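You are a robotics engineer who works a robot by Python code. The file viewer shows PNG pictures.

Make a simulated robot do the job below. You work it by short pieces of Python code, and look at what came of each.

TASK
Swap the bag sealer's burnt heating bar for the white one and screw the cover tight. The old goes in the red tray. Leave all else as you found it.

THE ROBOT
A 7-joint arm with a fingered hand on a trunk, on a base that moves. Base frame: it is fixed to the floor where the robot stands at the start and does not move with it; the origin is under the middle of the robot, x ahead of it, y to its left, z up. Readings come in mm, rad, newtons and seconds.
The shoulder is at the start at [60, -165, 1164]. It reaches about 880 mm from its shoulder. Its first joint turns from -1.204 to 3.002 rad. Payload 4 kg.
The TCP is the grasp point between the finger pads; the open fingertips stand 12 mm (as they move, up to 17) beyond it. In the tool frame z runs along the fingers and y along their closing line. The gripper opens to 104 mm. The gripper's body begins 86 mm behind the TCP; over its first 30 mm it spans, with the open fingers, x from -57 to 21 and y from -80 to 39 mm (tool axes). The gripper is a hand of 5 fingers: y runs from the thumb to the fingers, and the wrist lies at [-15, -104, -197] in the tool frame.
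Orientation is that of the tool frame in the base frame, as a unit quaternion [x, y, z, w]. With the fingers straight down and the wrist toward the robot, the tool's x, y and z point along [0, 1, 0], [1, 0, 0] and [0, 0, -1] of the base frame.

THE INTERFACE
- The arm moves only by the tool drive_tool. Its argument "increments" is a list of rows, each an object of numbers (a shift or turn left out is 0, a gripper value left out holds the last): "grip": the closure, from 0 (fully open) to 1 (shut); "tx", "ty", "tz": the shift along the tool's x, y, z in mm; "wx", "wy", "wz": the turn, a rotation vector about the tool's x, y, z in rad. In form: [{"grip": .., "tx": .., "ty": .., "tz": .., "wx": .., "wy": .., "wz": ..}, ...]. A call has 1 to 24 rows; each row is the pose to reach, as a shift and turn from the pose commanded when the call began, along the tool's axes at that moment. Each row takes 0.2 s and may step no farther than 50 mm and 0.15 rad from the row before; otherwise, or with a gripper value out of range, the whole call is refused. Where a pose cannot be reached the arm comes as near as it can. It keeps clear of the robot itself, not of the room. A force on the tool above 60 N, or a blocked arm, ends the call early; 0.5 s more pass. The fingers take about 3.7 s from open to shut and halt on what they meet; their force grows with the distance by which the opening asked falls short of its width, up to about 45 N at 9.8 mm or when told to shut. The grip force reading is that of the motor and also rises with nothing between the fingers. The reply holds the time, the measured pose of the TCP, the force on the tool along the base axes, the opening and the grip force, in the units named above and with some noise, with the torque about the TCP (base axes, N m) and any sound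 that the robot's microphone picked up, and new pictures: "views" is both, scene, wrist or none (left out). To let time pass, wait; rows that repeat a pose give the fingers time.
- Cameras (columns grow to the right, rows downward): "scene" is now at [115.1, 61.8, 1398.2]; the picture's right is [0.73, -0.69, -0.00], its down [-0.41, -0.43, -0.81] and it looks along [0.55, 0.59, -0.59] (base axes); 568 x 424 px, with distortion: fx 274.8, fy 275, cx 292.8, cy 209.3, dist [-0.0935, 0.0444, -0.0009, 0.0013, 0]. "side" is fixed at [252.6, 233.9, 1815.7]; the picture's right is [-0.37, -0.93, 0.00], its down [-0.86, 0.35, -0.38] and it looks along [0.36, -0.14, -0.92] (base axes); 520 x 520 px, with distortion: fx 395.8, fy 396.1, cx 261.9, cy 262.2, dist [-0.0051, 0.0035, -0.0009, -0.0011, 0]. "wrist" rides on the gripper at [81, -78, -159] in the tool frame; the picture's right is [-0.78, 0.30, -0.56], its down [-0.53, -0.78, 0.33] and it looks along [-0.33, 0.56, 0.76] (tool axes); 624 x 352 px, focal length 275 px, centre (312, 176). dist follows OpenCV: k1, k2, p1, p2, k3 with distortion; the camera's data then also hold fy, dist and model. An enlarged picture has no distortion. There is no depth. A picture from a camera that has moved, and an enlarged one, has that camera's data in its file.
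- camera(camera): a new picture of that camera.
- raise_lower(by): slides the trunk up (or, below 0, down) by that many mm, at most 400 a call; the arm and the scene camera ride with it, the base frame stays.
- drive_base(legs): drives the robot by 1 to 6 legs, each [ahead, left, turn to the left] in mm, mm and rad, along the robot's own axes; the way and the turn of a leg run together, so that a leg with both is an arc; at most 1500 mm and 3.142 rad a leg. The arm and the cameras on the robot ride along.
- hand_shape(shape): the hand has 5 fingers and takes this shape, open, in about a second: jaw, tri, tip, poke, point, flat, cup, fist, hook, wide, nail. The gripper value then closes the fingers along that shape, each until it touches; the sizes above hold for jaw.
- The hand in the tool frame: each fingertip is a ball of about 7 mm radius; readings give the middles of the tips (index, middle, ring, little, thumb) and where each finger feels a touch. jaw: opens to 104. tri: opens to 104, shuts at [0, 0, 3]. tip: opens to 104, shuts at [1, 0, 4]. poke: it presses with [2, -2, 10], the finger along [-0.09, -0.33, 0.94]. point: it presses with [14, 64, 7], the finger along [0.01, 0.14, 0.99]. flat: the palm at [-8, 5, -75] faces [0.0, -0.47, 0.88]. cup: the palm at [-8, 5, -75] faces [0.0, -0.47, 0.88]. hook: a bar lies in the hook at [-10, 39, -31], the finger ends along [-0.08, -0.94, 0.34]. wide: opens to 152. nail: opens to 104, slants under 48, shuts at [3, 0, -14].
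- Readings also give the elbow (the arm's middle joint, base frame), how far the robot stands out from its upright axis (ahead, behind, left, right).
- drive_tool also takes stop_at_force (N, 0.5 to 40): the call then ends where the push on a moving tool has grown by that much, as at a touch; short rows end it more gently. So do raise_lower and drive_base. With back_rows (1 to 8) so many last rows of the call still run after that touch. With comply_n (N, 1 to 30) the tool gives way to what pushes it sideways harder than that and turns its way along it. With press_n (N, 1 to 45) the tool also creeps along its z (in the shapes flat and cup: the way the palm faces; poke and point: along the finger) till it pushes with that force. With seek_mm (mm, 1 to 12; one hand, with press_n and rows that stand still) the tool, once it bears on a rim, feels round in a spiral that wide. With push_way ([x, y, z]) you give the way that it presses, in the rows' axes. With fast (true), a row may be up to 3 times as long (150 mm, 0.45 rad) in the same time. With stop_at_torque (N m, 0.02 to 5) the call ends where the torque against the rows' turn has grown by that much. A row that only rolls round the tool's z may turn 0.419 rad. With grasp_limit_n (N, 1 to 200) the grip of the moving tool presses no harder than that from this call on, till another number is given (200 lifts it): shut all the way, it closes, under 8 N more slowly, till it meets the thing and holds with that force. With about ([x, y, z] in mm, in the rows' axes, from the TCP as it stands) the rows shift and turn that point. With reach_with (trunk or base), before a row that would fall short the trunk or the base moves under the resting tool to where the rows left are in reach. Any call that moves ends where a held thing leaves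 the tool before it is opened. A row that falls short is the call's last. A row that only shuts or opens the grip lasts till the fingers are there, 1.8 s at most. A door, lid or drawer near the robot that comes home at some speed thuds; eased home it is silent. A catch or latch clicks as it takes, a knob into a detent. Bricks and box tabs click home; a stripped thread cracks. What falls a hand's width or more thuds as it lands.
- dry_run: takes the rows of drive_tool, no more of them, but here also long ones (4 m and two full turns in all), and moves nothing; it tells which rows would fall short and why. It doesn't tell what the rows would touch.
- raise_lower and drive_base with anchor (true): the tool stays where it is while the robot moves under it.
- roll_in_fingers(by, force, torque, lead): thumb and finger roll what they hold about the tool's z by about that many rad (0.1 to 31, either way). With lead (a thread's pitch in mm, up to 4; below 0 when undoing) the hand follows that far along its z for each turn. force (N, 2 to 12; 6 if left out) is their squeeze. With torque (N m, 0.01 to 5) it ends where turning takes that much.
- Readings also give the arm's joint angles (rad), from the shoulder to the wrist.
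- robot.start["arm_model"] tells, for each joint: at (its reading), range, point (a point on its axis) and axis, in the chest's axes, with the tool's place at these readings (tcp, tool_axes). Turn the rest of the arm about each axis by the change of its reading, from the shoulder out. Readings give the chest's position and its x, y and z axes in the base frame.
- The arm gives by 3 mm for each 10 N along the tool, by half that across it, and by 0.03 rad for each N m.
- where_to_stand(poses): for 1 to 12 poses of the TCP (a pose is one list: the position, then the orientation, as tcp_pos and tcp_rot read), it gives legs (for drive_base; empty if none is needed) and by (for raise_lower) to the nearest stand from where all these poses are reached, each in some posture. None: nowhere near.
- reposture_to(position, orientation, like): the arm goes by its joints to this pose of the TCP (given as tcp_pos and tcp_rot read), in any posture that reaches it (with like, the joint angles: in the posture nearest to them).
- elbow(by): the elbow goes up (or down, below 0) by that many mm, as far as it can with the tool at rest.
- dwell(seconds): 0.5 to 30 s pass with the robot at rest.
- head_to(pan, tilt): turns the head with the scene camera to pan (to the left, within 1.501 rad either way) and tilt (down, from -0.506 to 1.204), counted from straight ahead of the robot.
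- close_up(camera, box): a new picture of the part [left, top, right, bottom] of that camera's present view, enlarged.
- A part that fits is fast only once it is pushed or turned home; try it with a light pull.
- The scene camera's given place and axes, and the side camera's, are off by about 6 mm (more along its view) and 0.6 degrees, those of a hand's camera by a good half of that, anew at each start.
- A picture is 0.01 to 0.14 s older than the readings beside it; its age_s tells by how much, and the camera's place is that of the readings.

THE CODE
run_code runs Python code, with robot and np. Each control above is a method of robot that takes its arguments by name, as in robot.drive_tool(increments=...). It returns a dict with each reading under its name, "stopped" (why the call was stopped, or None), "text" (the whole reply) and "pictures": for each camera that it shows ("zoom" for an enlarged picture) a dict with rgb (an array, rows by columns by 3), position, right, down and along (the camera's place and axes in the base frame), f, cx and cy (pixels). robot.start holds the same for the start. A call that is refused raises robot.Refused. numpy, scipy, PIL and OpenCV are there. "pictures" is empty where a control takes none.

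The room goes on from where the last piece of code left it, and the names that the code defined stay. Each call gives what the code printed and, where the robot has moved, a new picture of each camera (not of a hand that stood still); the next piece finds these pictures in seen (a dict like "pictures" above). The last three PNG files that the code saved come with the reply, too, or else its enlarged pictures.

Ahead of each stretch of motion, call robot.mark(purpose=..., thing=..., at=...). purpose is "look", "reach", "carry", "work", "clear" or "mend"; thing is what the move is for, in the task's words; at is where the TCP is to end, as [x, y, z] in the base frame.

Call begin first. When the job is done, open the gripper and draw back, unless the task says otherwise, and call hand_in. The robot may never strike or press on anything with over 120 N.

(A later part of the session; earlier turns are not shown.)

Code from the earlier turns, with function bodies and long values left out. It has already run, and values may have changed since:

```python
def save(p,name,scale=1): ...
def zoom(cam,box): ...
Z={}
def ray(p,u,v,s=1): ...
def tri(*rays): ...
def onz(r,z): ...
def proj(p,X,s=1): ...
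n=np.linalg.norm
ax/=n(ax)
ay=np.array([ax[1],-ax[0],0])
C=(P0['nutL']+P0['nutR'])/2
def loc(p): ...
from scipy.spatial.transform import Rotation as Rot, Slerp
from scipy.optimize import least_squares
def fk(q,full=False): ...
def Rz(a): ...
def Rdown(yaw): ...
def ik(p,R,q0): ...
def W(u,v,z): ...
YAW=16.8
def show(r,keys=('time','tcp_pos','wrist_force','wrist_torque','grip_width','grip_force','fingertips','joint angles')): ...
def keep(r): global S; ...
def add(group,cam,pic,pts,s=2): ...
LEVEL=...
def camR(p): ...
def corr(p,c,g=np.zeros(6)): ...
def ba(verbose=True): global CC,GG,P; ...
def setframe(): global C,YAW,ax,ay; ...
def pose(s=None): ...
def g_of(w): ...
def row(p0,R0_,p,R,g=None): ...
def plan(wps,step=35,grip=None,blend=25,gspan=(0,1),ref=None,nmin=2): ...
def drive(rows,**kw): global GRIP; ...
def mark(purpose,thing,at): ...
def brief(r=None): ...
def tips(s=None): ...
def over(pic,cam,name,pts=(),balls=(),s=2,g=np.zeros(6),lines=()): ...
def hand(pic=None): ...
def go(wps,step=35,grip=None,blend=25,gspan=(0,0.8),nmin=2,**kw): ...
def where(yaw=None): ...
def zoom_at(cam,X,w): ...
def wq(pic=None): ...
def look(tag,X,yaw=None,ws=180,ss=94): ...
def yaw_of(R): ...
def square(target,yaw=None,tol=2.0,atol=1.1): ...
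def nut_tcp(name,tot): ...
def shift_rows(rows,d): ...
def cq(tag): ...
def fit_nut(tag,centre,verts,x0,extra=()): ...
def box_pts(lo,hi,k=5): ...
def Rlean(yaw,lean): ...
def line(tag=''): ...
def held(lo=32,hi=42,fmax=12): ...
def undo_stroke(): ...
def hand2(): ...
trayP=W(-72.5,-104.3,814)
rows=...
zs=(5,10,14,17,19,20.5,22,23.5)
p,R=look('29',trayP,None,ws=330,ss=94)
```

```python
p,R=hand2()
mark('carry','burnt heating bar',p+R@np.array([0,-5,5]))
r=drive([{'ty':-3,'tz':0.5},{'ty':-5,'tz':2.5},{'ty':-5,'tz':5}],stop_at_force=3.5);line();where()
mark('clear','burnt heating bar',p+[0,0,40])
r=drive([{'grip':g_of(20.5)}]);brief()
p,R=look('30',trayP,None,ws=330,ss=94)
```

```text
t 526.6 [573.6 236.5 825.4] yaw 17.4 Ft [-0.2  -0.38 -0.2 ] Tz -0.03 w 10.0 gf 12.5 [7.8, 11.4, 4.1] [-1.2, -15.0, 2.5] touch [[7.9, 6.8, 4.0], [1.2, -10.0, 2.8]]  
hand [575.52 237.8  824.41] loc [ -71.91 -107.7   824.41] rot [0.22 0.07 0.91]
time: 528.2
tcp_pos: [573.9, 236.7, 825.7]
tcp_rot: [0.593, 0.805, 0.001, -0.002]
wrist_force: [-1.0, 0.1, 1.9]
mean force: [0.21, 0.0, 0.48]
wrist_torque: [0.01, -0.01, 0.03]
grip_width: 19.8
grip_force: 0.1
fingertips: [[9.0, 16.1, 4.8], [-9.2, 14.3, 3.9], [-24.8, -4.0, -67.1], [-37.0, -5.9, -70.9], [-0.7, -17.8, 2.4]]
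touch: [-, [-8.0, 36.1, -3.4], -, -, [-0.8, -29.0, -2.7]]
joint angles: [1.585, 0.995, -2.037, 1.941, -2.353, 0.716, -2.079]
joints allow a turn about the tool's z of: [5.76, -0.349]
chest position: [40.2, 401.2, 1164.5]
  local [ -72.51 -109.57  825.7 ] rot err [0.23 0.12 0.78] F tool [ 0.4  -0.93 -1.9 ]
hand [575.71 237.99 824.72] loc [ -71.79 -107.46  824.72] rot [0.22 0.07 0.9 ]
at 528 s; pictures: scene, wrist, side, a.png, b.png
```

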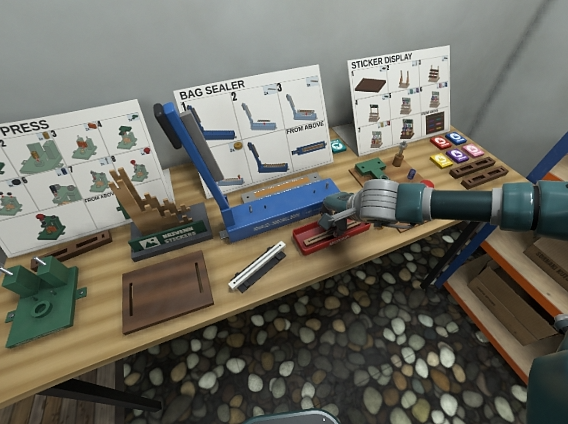

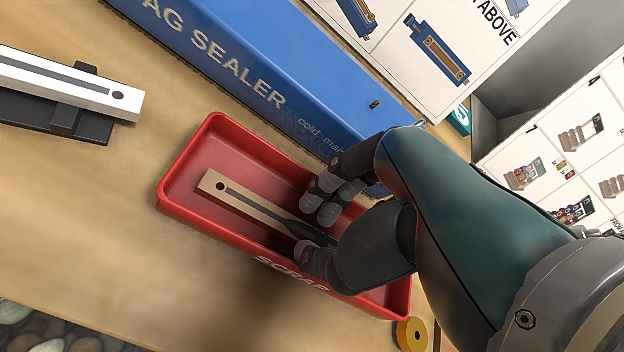

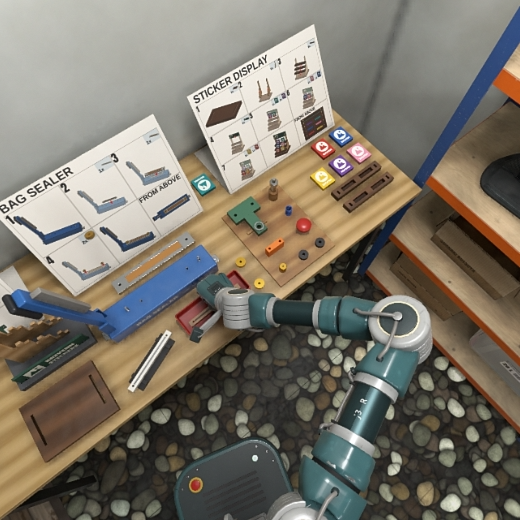

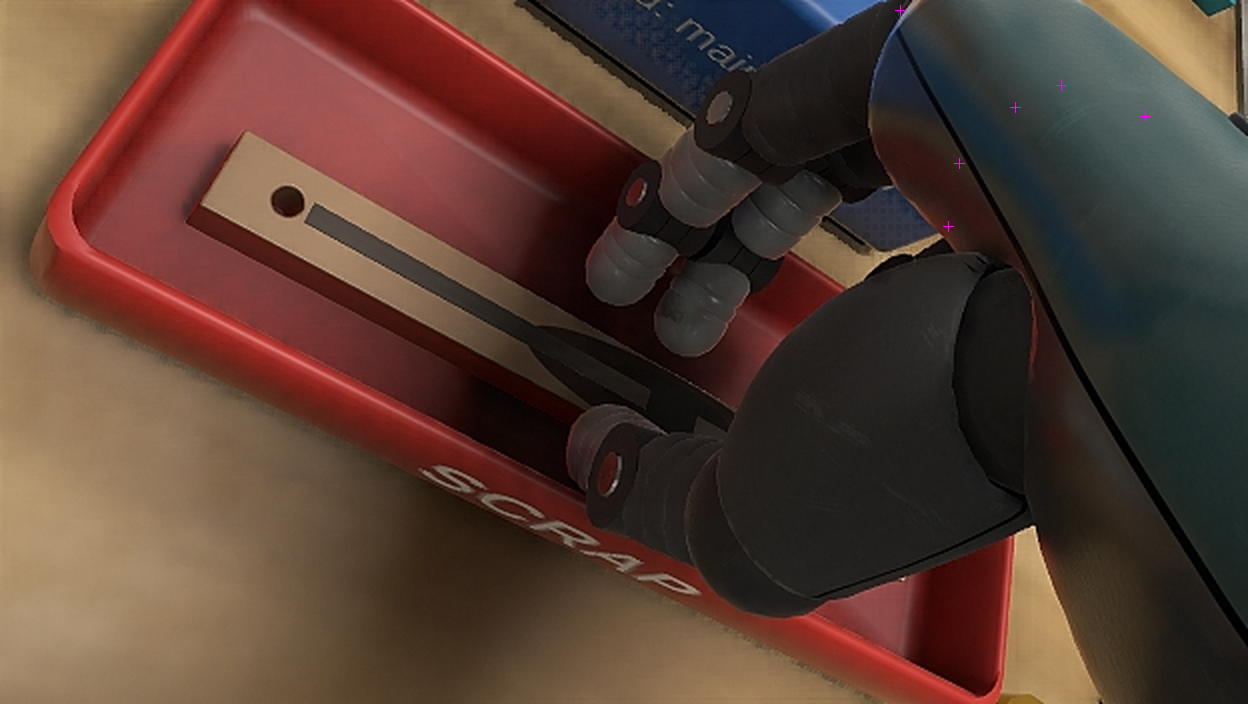

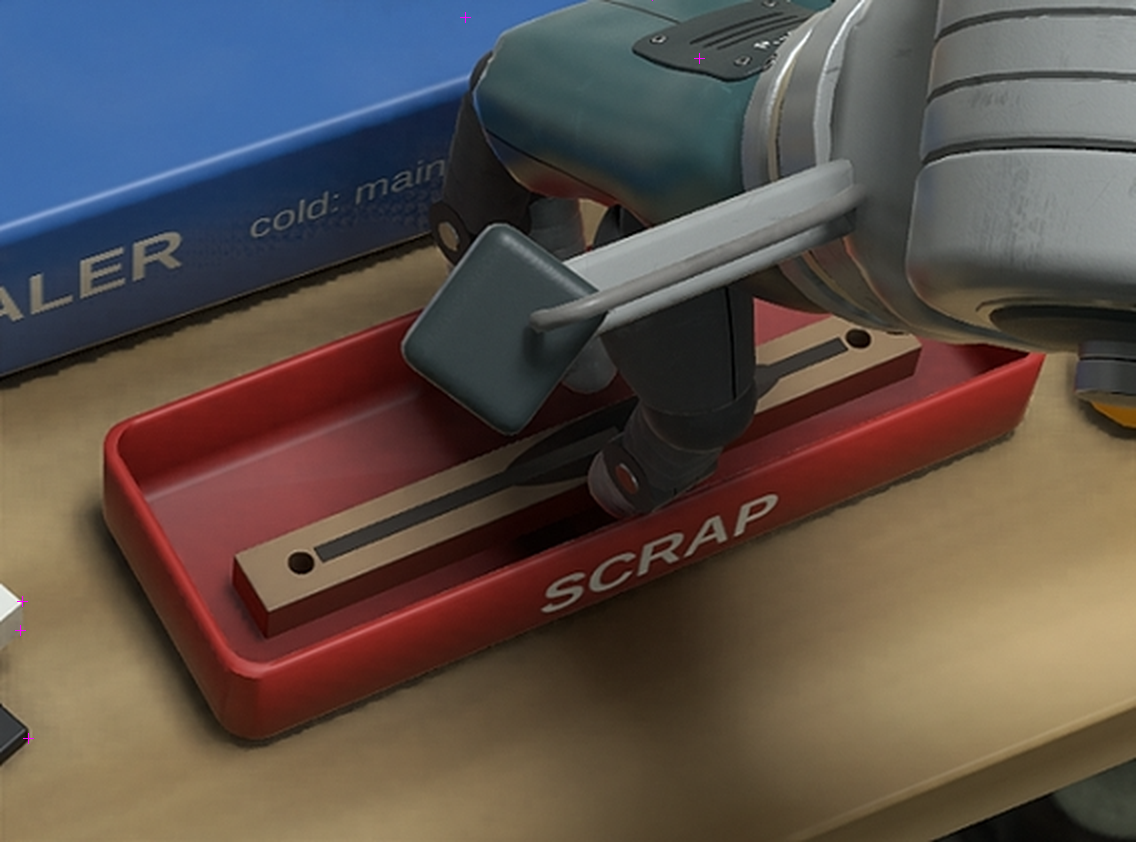

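```python
bc=(P['holeL']+P['holeR'])/2;bd=P['holeL']-P['holeR'];byaw=np.degrees(np.arctan2(bd[1],bd[0]))-90;print(bc,byaw,n(bd))
gW=bc+Rdown(byaw)@np.array([0,1.8,-0.8])
p,R=hand2()
mark('clear','burnt heating bar',p+[0,0,40])
r=drive([{'grip':g_of(13)}]);line()
mark('reach','white heating bar',gW)
rows=plan([(p+[0,0,45],None),(gW+[0,0,50],Rdown(byaw)),(gW+[0,0,20],None)],step=36,blend=25,grip=g_of(30),gspan=(0.35,0.9),ref=(p,R))
t=robot.dry_run(increments=rows)['text'];print(len(rows),t)
if t.startswith('every'):
    r=drive(rows);line()
    p,R=look('31',gW,byaw,ws=360,ss=110);print(R.T@(bc-p))
```

```text
[496.12 430.6  822.99] 38.59023231455083 140.15962847604047
 t 529.1 [573.8 236.6 825. ] yaw 17.2 Ft [ 0.16  0.13 -1.01] Tz -0.02 w 13.6 gf 0.2 [8.2, 6.8, 1.3] [1.3, -3.6, -1.7] touch None stopped in row 1: the held thing left the tool; the commanded pose is now the measured one 
10 every row is in reach
fingertips at the last pose, as now bent (base frame): [[498.0, 442.0, 840.0], [508.0, 429.0, 842.0], [507.0, 408.0, 903.0], [513.0, 398.0, 908.0], [494.0, 430.0, 843.0]]
 t 531.6 [496.  430.3 843.5] yaw 38.7 Ft [-0.03 -0.28  0.5 ] Tz -0.03 w 27.9 gf 0.1 [8.9, 21.2, 4.1] [0.1, -22.8, 3.1] touch None  
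hand [497.57 431.39 842.31] loc [ 135.82 -127.6   842.31] rot [0.04 0.21 0.1 ]
[ 0.23 -1.57 19.33]
at 532 s; pictures: scene, wrist, side, a.png, b.png
```

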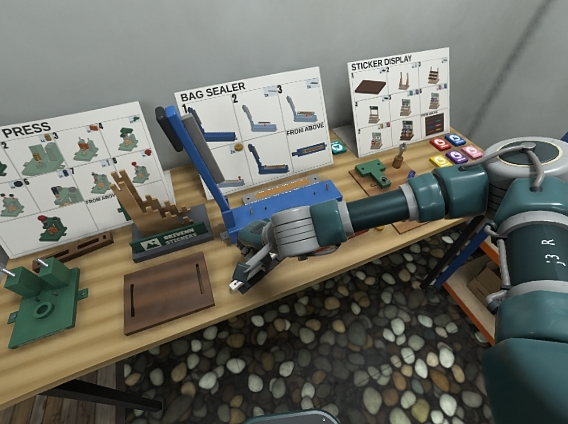

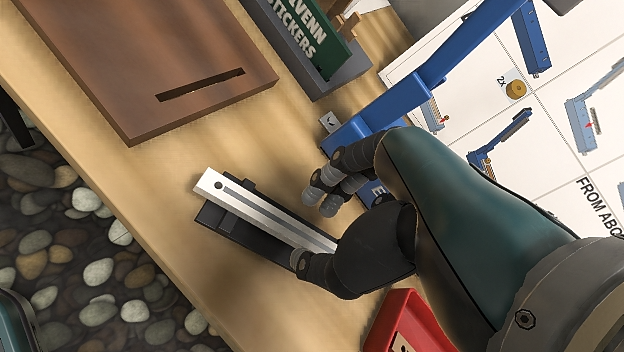

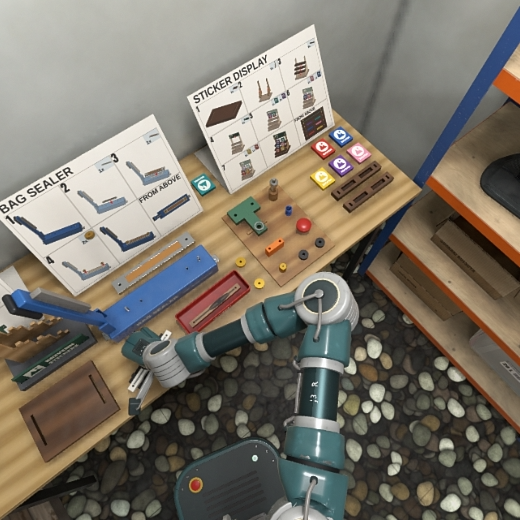

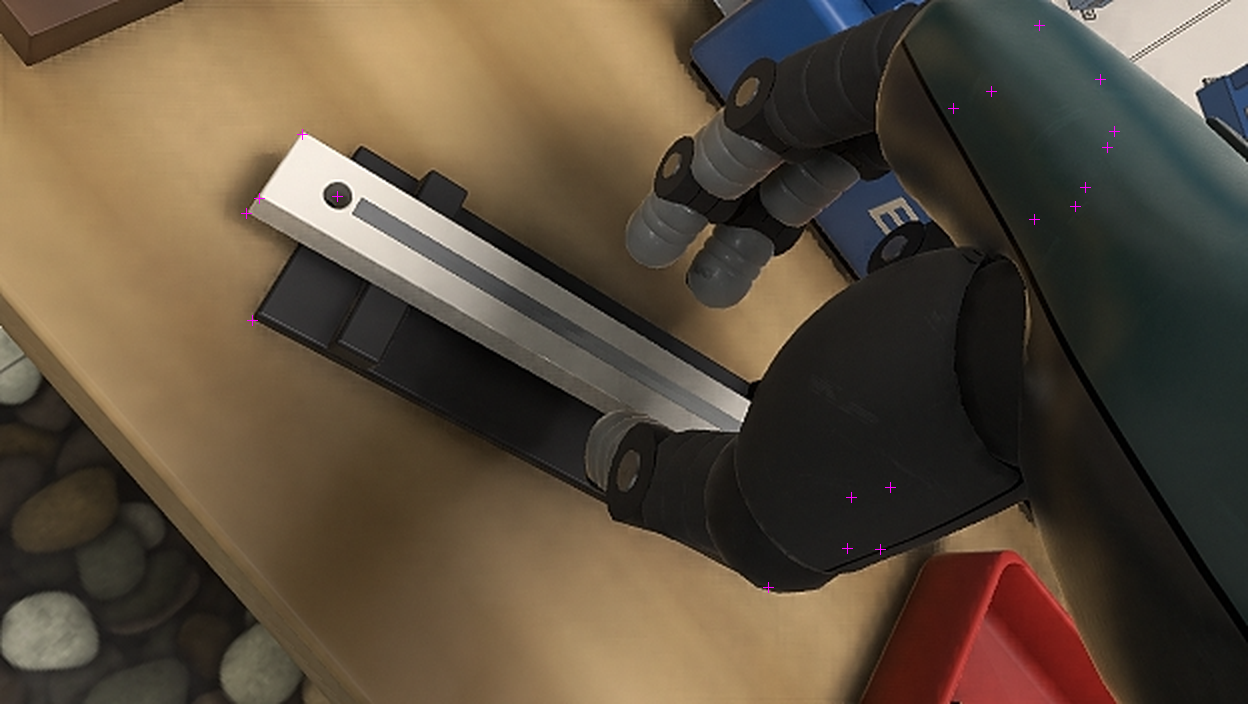

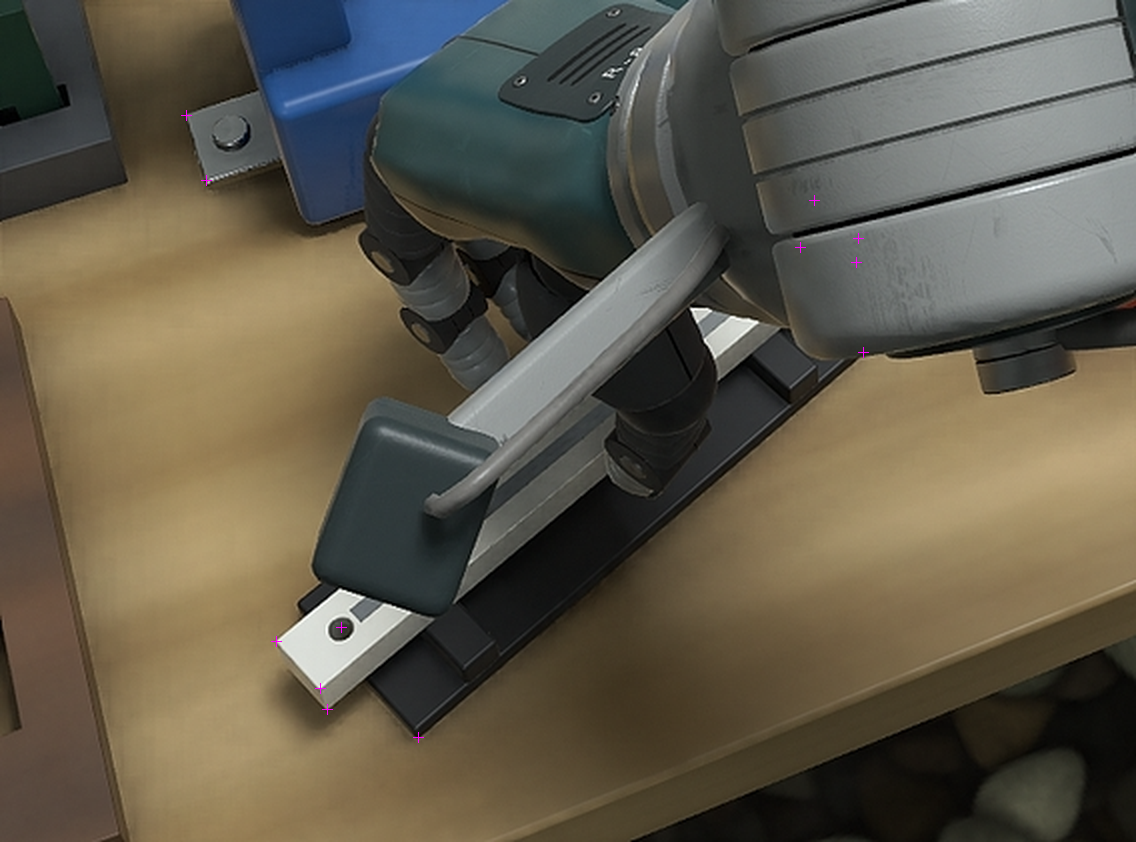

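```python
r=drive([{'tz':z,'grip':g_of(w)} for z,w in ((4,30),(11,28),(16,26),(18.8,26))]);line();p,R=where(byaw);print(R.T@(bc-p))
dz=(R.T@(bc-hand2()[0]))[2]-0.7;print(dz)
o={'tz':float(dz)} if abs(dz)>0.9 else {}
r=drive(([o] if o else [])+[{**o,'grip':1.0},{**o,'grip':1.0}],grasp_limit_n=12);brief()
p,R=look('32',gW,byaw,ws=360,ss=110);print(R.T@(bc-p))
save(Z['s27p'],'c.png',2)
```

```text
t 532.8 [497.  431.1 824.6] yaw 38.7 Ft [ 0.09 -0.44  0.7 ] Tz -0.02 w 25.7 gf 0.0 [9.5, 20.3, 3.8] [0.3, -21.1, 3.1] touch None  
hand [498.71 432.22 822.79] loc [ 136.3  -126.27  822.79] rot [0.12 0.06 0.21]
[ 0.35 -3.03 -0.2 ]
0.007231330718417417
time: 534.6
tcp_pos: [497.1, 431.1, 824.7]
tcp_rot: [0.434, 0.901, 0.001, -0.001]
wrist_force: [-0.1, 0.8, 0.4]
mean force: [-0.16, -0.06, 0.02]
wrist_torque: [0.02, 0.02, -0.03]
grip_width: 10.1
grip_force: 11.8
fingertips: [[8.3, 12.3, 5.1], [-8.2, 12.8, 3.2], [-25.1, -6.9, -61.2], [-36.0, -7.1, -66.6], [-1.1, -13.7, 3.1]]
touch: [[7.4, 7.0, 3.7], [-8.7, 7.8, 2.9], -, -, [0.7, -8.9, 2.6]]
joint angles: [1.491, 0.611, -1.97, 2.058, -2.489, 0.855, -1.965]
joints allow a turn about the tool's z of: [5.585, -0.524]
chest position: [40.6, 402.4, 1171.2]
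  local [ 135.68 -128.13  824.7 ] rot err [ 0.16  0.02 22.1 ] F tool [ 0.69  0.42 -0.4 ]
hand [498.68 432.19 822.76] loc [ 136.28 -126.31  822.76] rot [0.16 0.07 0.19]
[ 0.36 -2.99 -0.23]
at 535 s; pictures: scene, wrist, side, a.png, b.png, c.png
```

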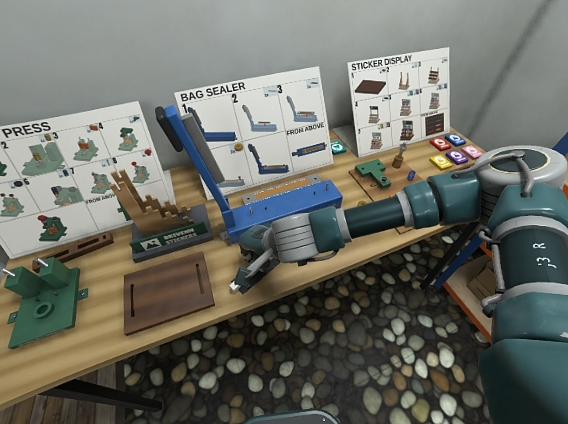

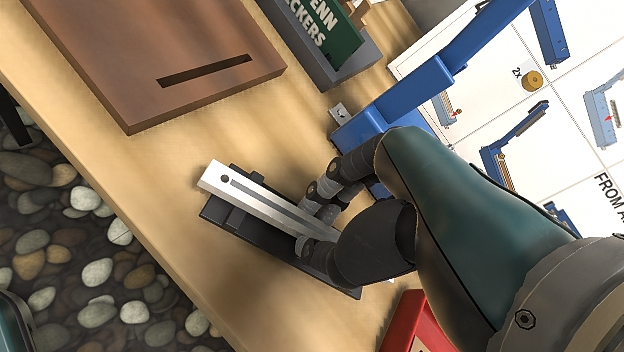

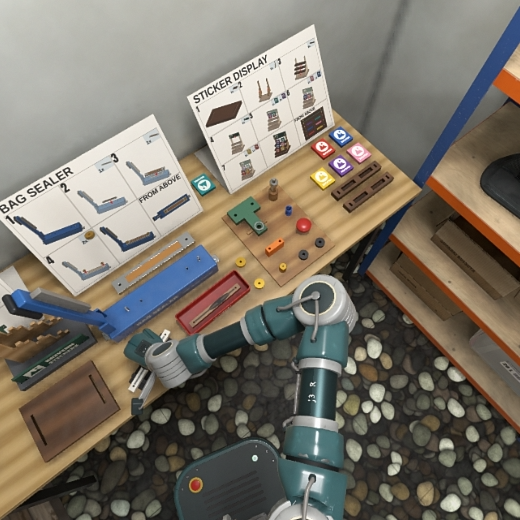

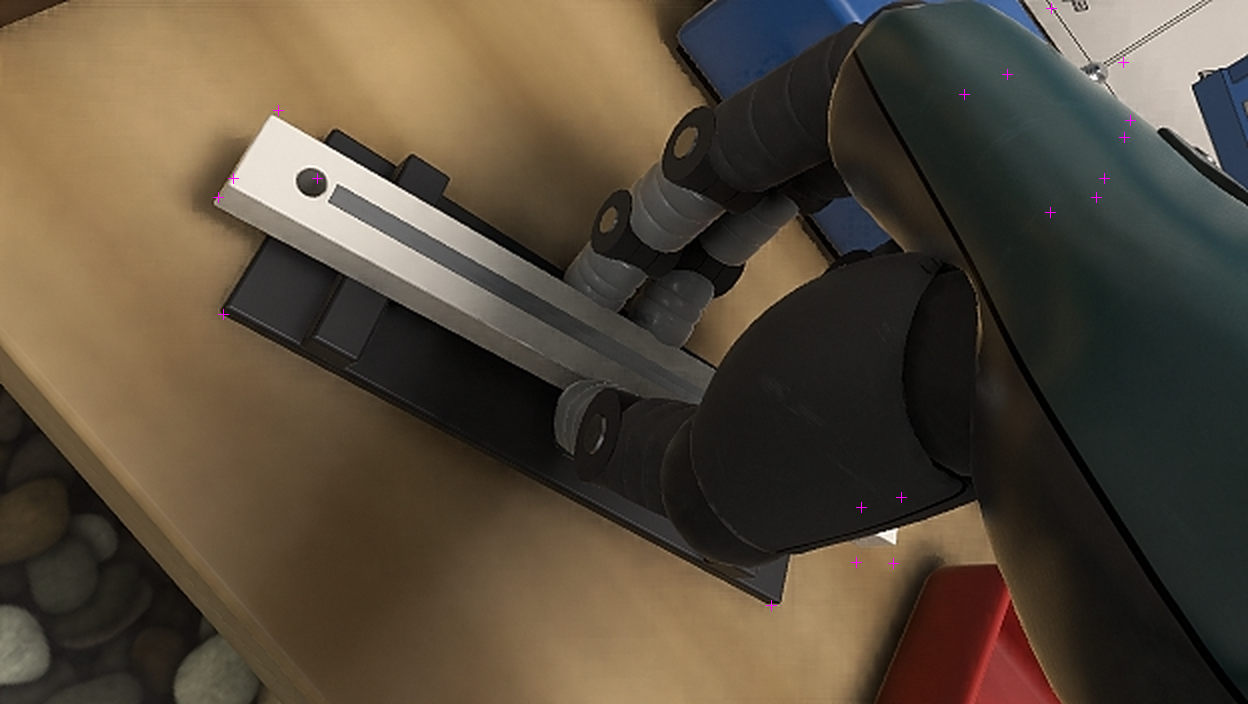

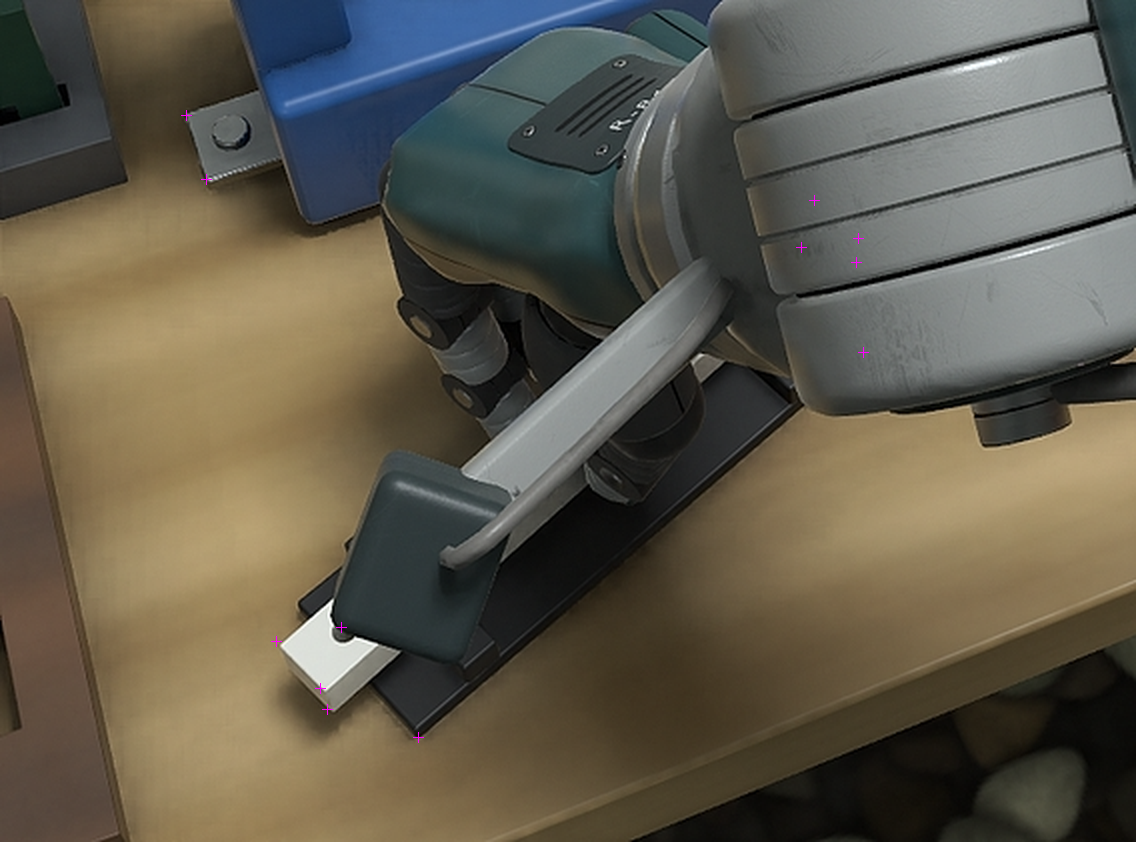

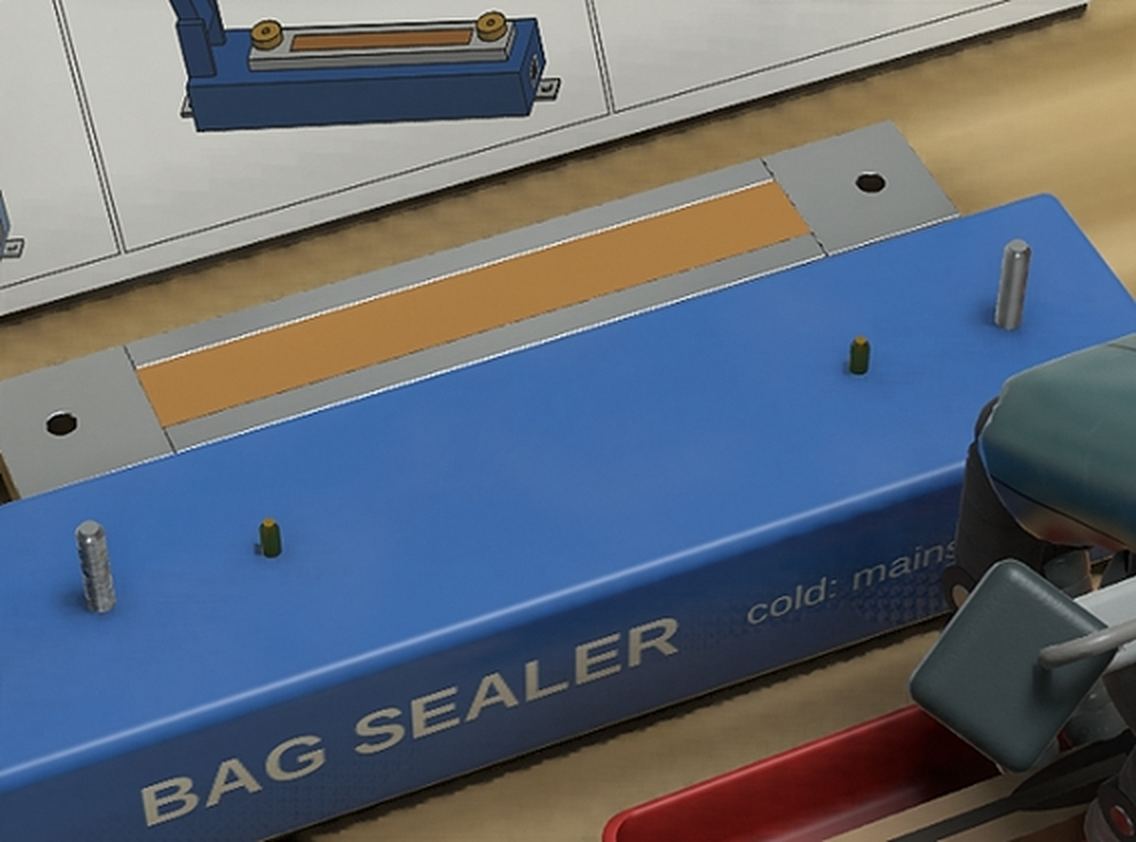

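```python
add('s27','scene','s27p',{'pinL':(269,522),'pinR':(861,339),'studL':(90,527),'studR':(1017,246),'cHL':(61,423),'cHR':(871,182)})
add('si','side','si27p',{'pinL':(364,631),'pinR':(801,325),'studL':(219,701),'studR':(906,225),'cHL':(167,487),'cHR':(797,57)})
add('w24','wrist','w24',{'studL':(161,46),'pinL':(334,188),'studR':(993,544)})
add('w31','wrist','w31',{'holeL':(338,195),'barBL':(303,132),'barFL':(260,197),'standFL':(254,319)})
LEVEL+=[['pinL','pinR'],['studL','studR'],['cHL','cHR']]
ba(False);setframe();print(YAW)
for k in ['pinL','pinR','studL','studR','cHL','cHR','nutL','nutR','covFLb','covFL']:print(k,loc(P[k]))
KP=[P[k] for k in ['pinL','pinR','studL','studR','tabB','tabF','tabLB','tabLF','cardBR','boardBL']]
q=wq(Z['w32']);print([onz(ray(q,*uv,2),0) for uv in [(311,182),(272,114),(228,183),(897,543)]])
a=onz(ray(q,228,183,2),0);b=onz(ray(q,897,543,2),0);inyaw=np.degrees(np.arctan2(-(a-b)[1],(a-b)[0]));print(inyaw)
hl=onz(ray(q,311,182,2),0);ctr=hl-70*(a-b)/n(a-b);print(ctr)
```

```text
rms 0.5845288301795063 sd nutR [1.   0.99 2.69] sd wrist [1.8  1.04 2.05 2.22 1.81 1.79]
scene [ 0.45 -0.85 -9.59 -3.45  4.24 -6.31]
side [ 0.45  3.33 -0.27  3.41  1.42  0.92]
wrist [-3.23 -1.08 -3.08  3.49 -2.28  3.03]
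s0 [-0.05  0.13  0.05  0.63 -0.39 -0.42]
si [ 0.  0. -0.  0.  0.  0.]
s1 [-0.06 -0.1   0.11 -0.38  0.3   0.43]
w1 [-0.26 -0.21 -0.08  0.63  0.49  0.24]
w2 [ 0.18 -0.12 -0.31  0.86 -0.44 -0.75]
s2 [ 0.18 -0.05 -0.01 -0.5   0.01 -0.28]
w3 [-0.27 -0.28  0.25  0.47 -0.54  0.05]
s3 [-0.02  0.04 -0.05 -0.18  0.29  0.04]
w12 [-0.08  0.13 -0.2  -0.55 -0.24  0.41]
s27 [-0.05 -0.03 -0.14  0.29 -0.02 -0.03]
w24 [ 0.64  0.5   0.38 -0.94  0.95  0.27]
w31 [-0.23 -0.02 -0.06 -0.02 -0.5   0.15]
16.484360874225764
pinL [ 69.96   0.07 863.36]
pinR [-70.38   0.24 863.37]
studL [108.16  -0.06 878.65]
studR [-107.96   -0.09  878.63]
cHL [ 93.68  93.41 812.96]
cHR [-122.85   94.36  812.96]
nutL [108.26  -0.   882.5 ]
nutR [-108.26    0.    882.53]
covFLb [124.12 -19.86 854.72]
covFL [123.81 -19.75 867.01]
[array([71.12, -4.43,  0.  ]), array([82.91,  3.01,  0.  ]), array([ 82.66, -12.46,   0.  ]), array([-82.02,  -6.53,   0.  ])]
2.0644315841724747
[ 1.17 -1.91  0.  ]
at 535 s; pictures: none, as the robot has not moved
```

```python
Rb=Rdown(YAW-inyaw);pc=(P['pinL']+P['pinR'])/2
hov=np.array([*pc[:2],880.0])-Rb@ctr
mark('carry','white heating bar',hov-[0,0,13.5])
p,R=hand2()
rows=plan([(p+[0,0,30],None),(W(95,-95,902),Rdown(30)),(hov+[0,0,24],Rb),(hov,None)],step=32,blend=28,ref=(p,R))
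r=drive(rows);line()
Z['s33']=zoom_at('scene',W(0,0,868),94);Z['w33']=zoom('wrist',[140,110,440,280]);Z['w33R']=zoom('wrist',[330,250,460,323]);Z['w33L']=zoom('wrist',[140,115,290,200]);p,R=where()
over(Z['s33'],'scene','a.png',KP);over(Z['w33L'],'wrist','b.png',KP);over(Z['w33R'],'wrist','c.png',KP)
```

```text
t 537.3 [659.1 335.6 881.3] yaw 14.5 Ft [ 1.   -1.08 -0.5 ] Tz 0.01 w 10.1 gf 12.1 [8.3, 12.3, 5.1] [0.3, -14.2, 3.1] touch [[8.0, 7.2, 4.6], [-0.2, -9.2, 3.0]]  
hand [660.71 337.92 879.23] loc [ -0.43   2.65 879.23] rot [ 0.   -0.17 -1.98]
at 537 s; pictures: scene, wrist, side, a.png, b.png, c.png
```

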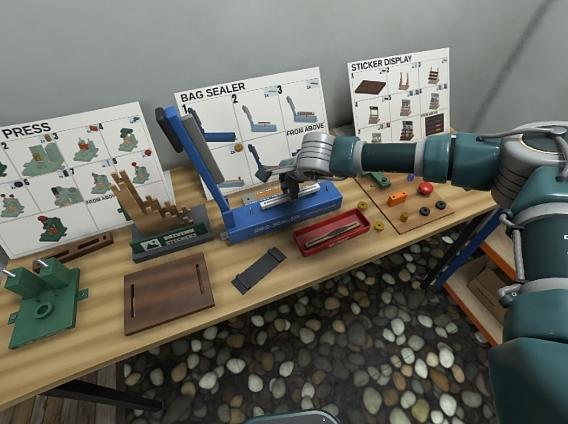

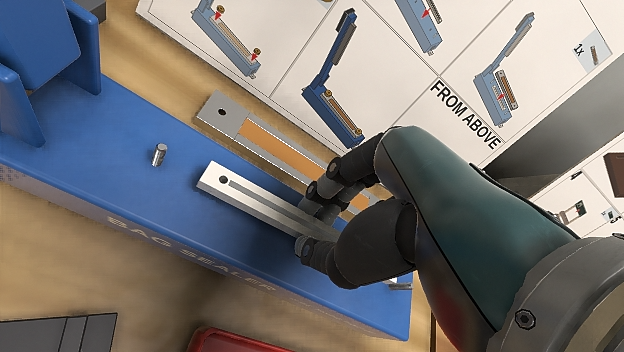

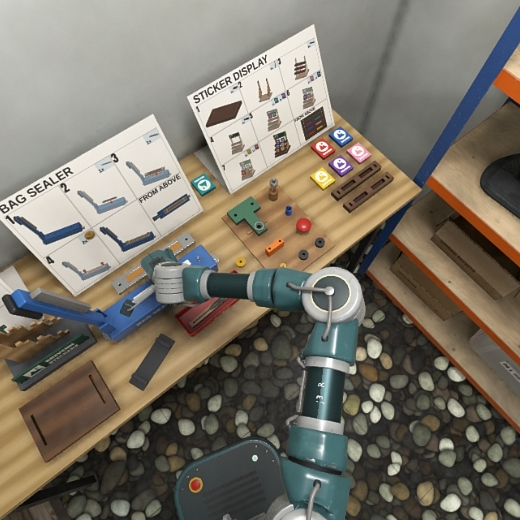

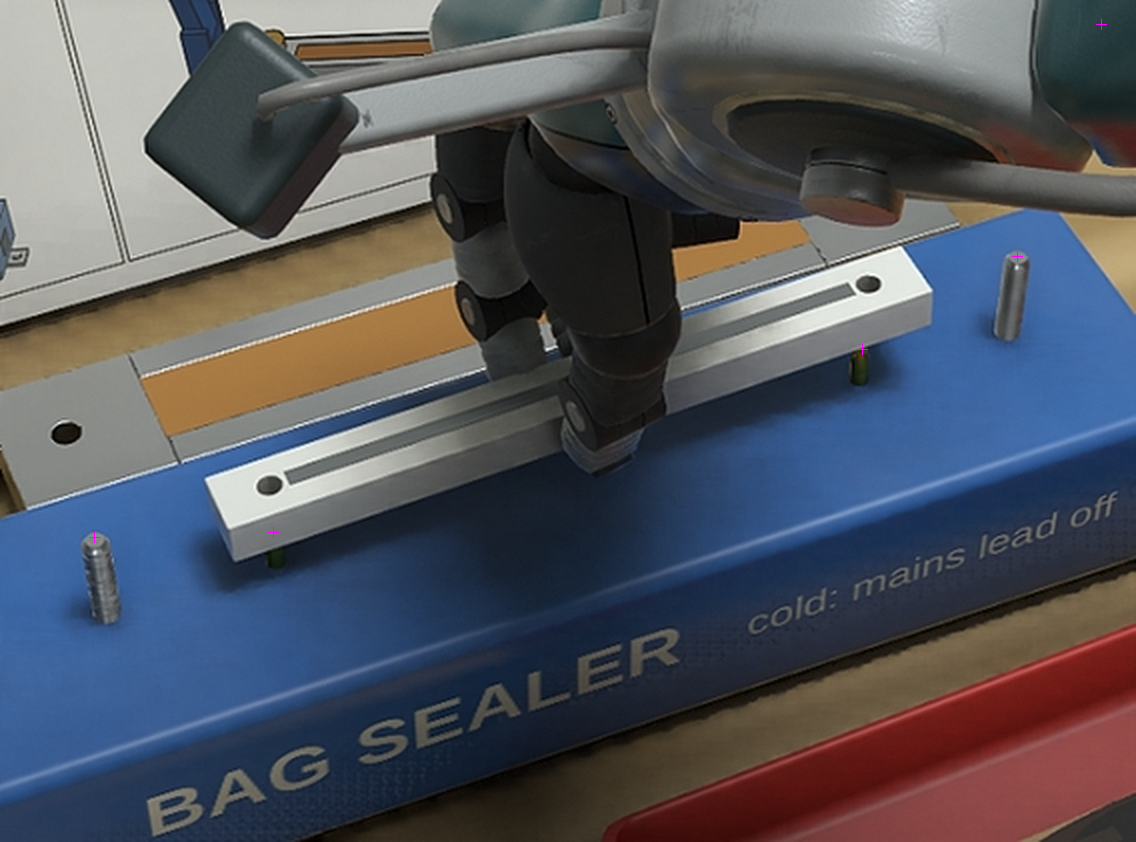

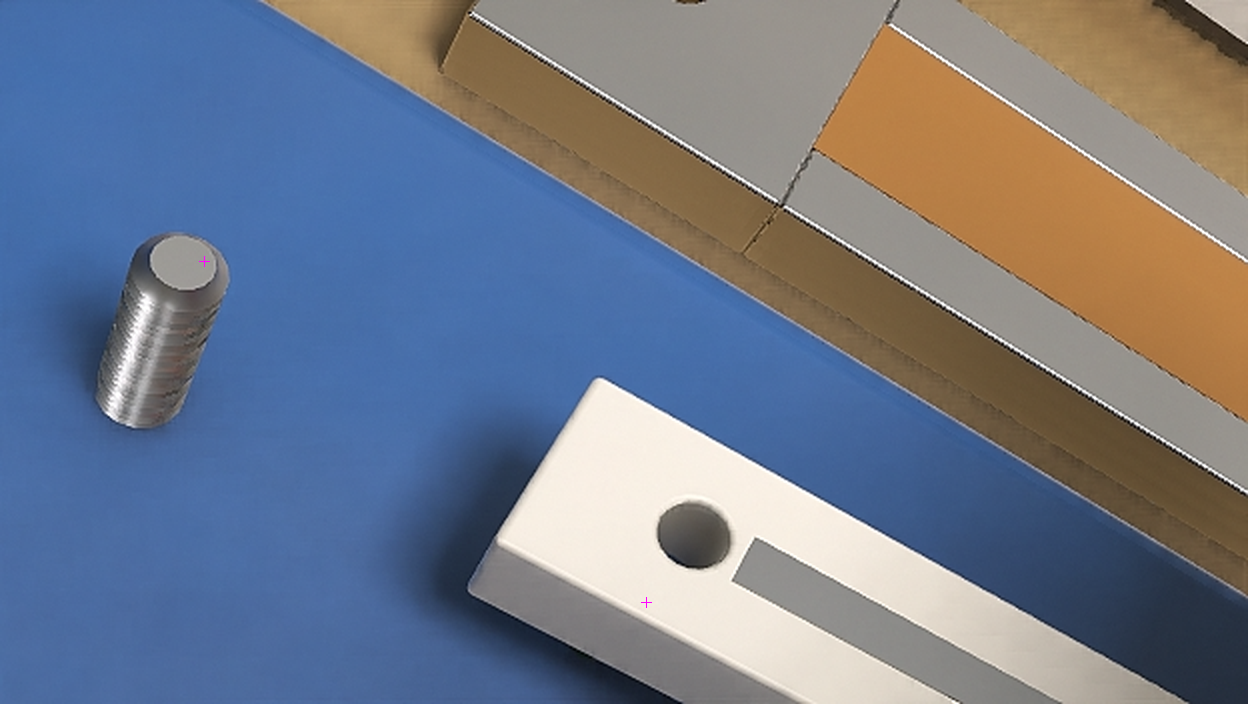

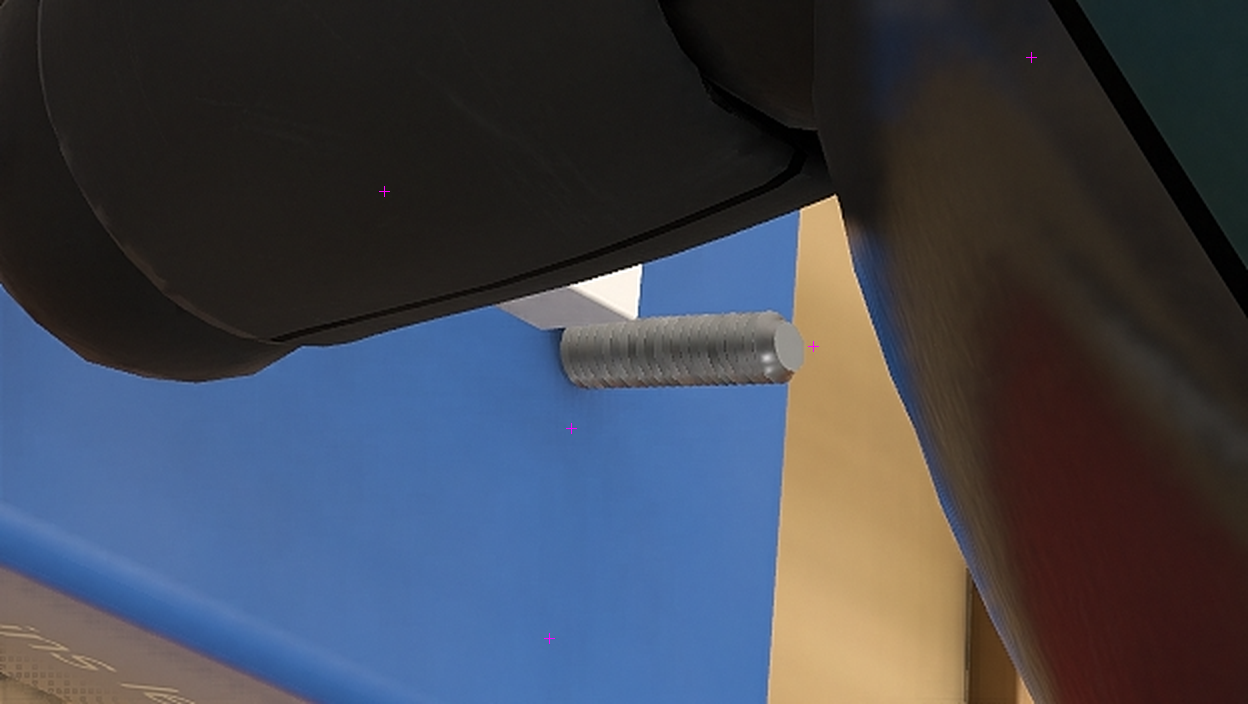

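```python
print(n(P['barBL']-P['barBR']),n(P['barFL']-P['barFR']),n(P['barBL']-P['barFL']),n(P['barBR']-P['barFR']),n(P['holeL']-P['holeR']),P['barFL'][2]-P['barFLb'][2])
BAR={'hL':(70.15,0,0),'hR':(-70.15,0,0),'BL':(81.9,7.8,0),'FL':(81.9,-7.8,0),'BR':(-81.9,7.8,0),'FR':(-81.9,-7.8,0),'FLb':(81.9,-7.8,-10),'FRb':(-81.9,-7.8,-10)}
LF=np.array([ax,ay,[0,0,1]]).T
def fit_part(model,views,z0,out):
    """views: {group:[(tag,{name:uv})]}; names in P are fixed, names in model ride with the part"""
    gs=list(views)
    def pt(x,m): return np.array([*C[:2],0])+LF@(x[:3]+Rot.from_rotvec(x[3:6]*1e-3).as_matrix()@np.array(m))
    def f(x,v=False):
        res=[]
        for i,g in enumerate(gs):
            gg=x[6+6*i:12+6*i]
            for tag,pts in views[g]:
                q=corr(Z[tag],CC[g],gg)
                for k,uv in pts.items():
                    X=pt(x,model[k]) if k in model else P[k]
                    sc=max(1.0,0.12*2*q['f']/n(X-q['position']))
                    e=(proj(q,X,2)-uv)/sc;res+=list(e)
                    if v and n(e)>2: print('res',tag,k,e)
            res+=list(gg/(np.array([1,1,1,2,2,2])*(0.05 if g=='side' else 1)))
        res+=list(x[3:6]/40)
        return np.array(res)
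    s=least_squares(f,np.r_[0,0,z0,0,0,0,np.zeros(6*len(gs))]);x=s.x;f(x,True)
    sd=np.sqrt(np.diag(np.linalg.inv(s.jac.T@s.jac)))
    print('part',x[:3],'rot mrad',x[3:6],'sd',sd[:6],'cams',x[6:])
    o={k:loc(pt(x,m)) for k,m in out.items()};print(o);return o
o=fit_part(BAR,{'scene':[('s33',{'studL':(95,539),'studR':(1016,257),'cHL':(66,433),'pinR':(861,351),'hL':(270,485),'hR':(868,284),'BL':(205,479),'FL':(228,529),'FLb':(235,562),'BR':(901,246),'FR':(932,290),'FRb':(930,323)})],
 'wrist':[('w33L',{'studL':(183,263),'hL':(694,534),'BL':(598,376),'FL':(497,542),'FLb':(467,591)}),('w33R',{'studR':(789,347),'FR':(639,321),'FRb':(545,330)})]},879,{'L':(70.15,0,-10),'R':(-70.15,0,-10)})
print(loc(P['pinL']),loc(P['pinR']))
```

```text
163.9714242885397 163.90644318715317 15.721259056499846 15.679955619691464 140.15907264973507 10.500830263623357
res s33 FLb [-0.41 -2.  ]
part [ -0.56   0.89 880.59] rot mrad [-21.36  47.11   6.79] sd [0.09 0.16 0.26 9.04 2.84 1.72] cams [-0.14 -0.08 -0.75  0.33  0.27  1.78  1.36 -0.14 -0.41 -0.1   1.93 -1.53]
{'L': array([ 69.04,   1.11, 867.29]), 'R': array([-71.1 ,   0.23, 873.91])}
[ 69.96   0.07 863.36] [-70.38   0.24 863.37]
at 537 s; pictures: none, as the robot has not moved
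```

```python
def nudge_rows(centre_loc,rot_mrad,shift,fr=(0.5,1.0)):
    p,R=hand();c=W(*centre_loc);rows=[]
    for a in fr:
        dR=Rot.from_rotvec(LF@np.array(rot_mrad)*1e-3*a*np.linalg.det(LF)).as_matrix()
        rows.append(row(p,R,c+dR@(p-c)+LF@np.array(shift)*a,dR@R))
    return rows
print(np.linalg.det(LF))
# check the sense of the turn on the fitted hole points
dR=Rot.from_rotvec(LF@np.array([15,-47.1,-6.8])*1e-3*np.linalg.det(LF)).as_matrix();c=W(-0.56,0.89,880.59)
print([loc(c+dR@(W(*o[k])-c)) for k in o])
```

```text
-1.0000000000000002
[array([ 69.59,   0.81, 870.58]), array([-70.71,   0.84, 870.59])]
at 537 s; pictures: none, as the robot has not moved
```

```python
r=drive(nudge_rows((-0.56,0.89,880.59),(15,-47.1,-6.8),(0.35,-0.65,-3.5)));line()
def look_bar(t):
    Z['s'+t]=zoom_at('scene',W(0,0,868),94);Z['w'+t+'R']=zoom('wrist',[330,250,460,323]);Z['w'+t+'L']=zoom('wrist',[140,115,290,200]);p,R=where()
    over(Z['s'+t],'scene','a.png',KP);save(Z['w'+t+'L'],'b.png',2);save(Z['w'+t+'R'],'c.png',2)
look_bar('34')
```

```text
t 538.2 [659.1 336.5 878.2] yaw 14.5 Ft [-0.05  0.09  0.7 ] Tz 0.05 w 10.1 gf 12.3 [8.3, 12.3, 5.1] [0.3, -14.2, 3.1] touch [[7.9, 6.8, 5.0], [-0.3, -8.9, 3.3]]  
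hand [659.8  337.82 876.97] loc [ -0.27   1.76 876.97] rot [ 2.49 -0.22 -1.87]
at 538 s; pictures: scene, wrist, side, a.png, b.png, c.png
```

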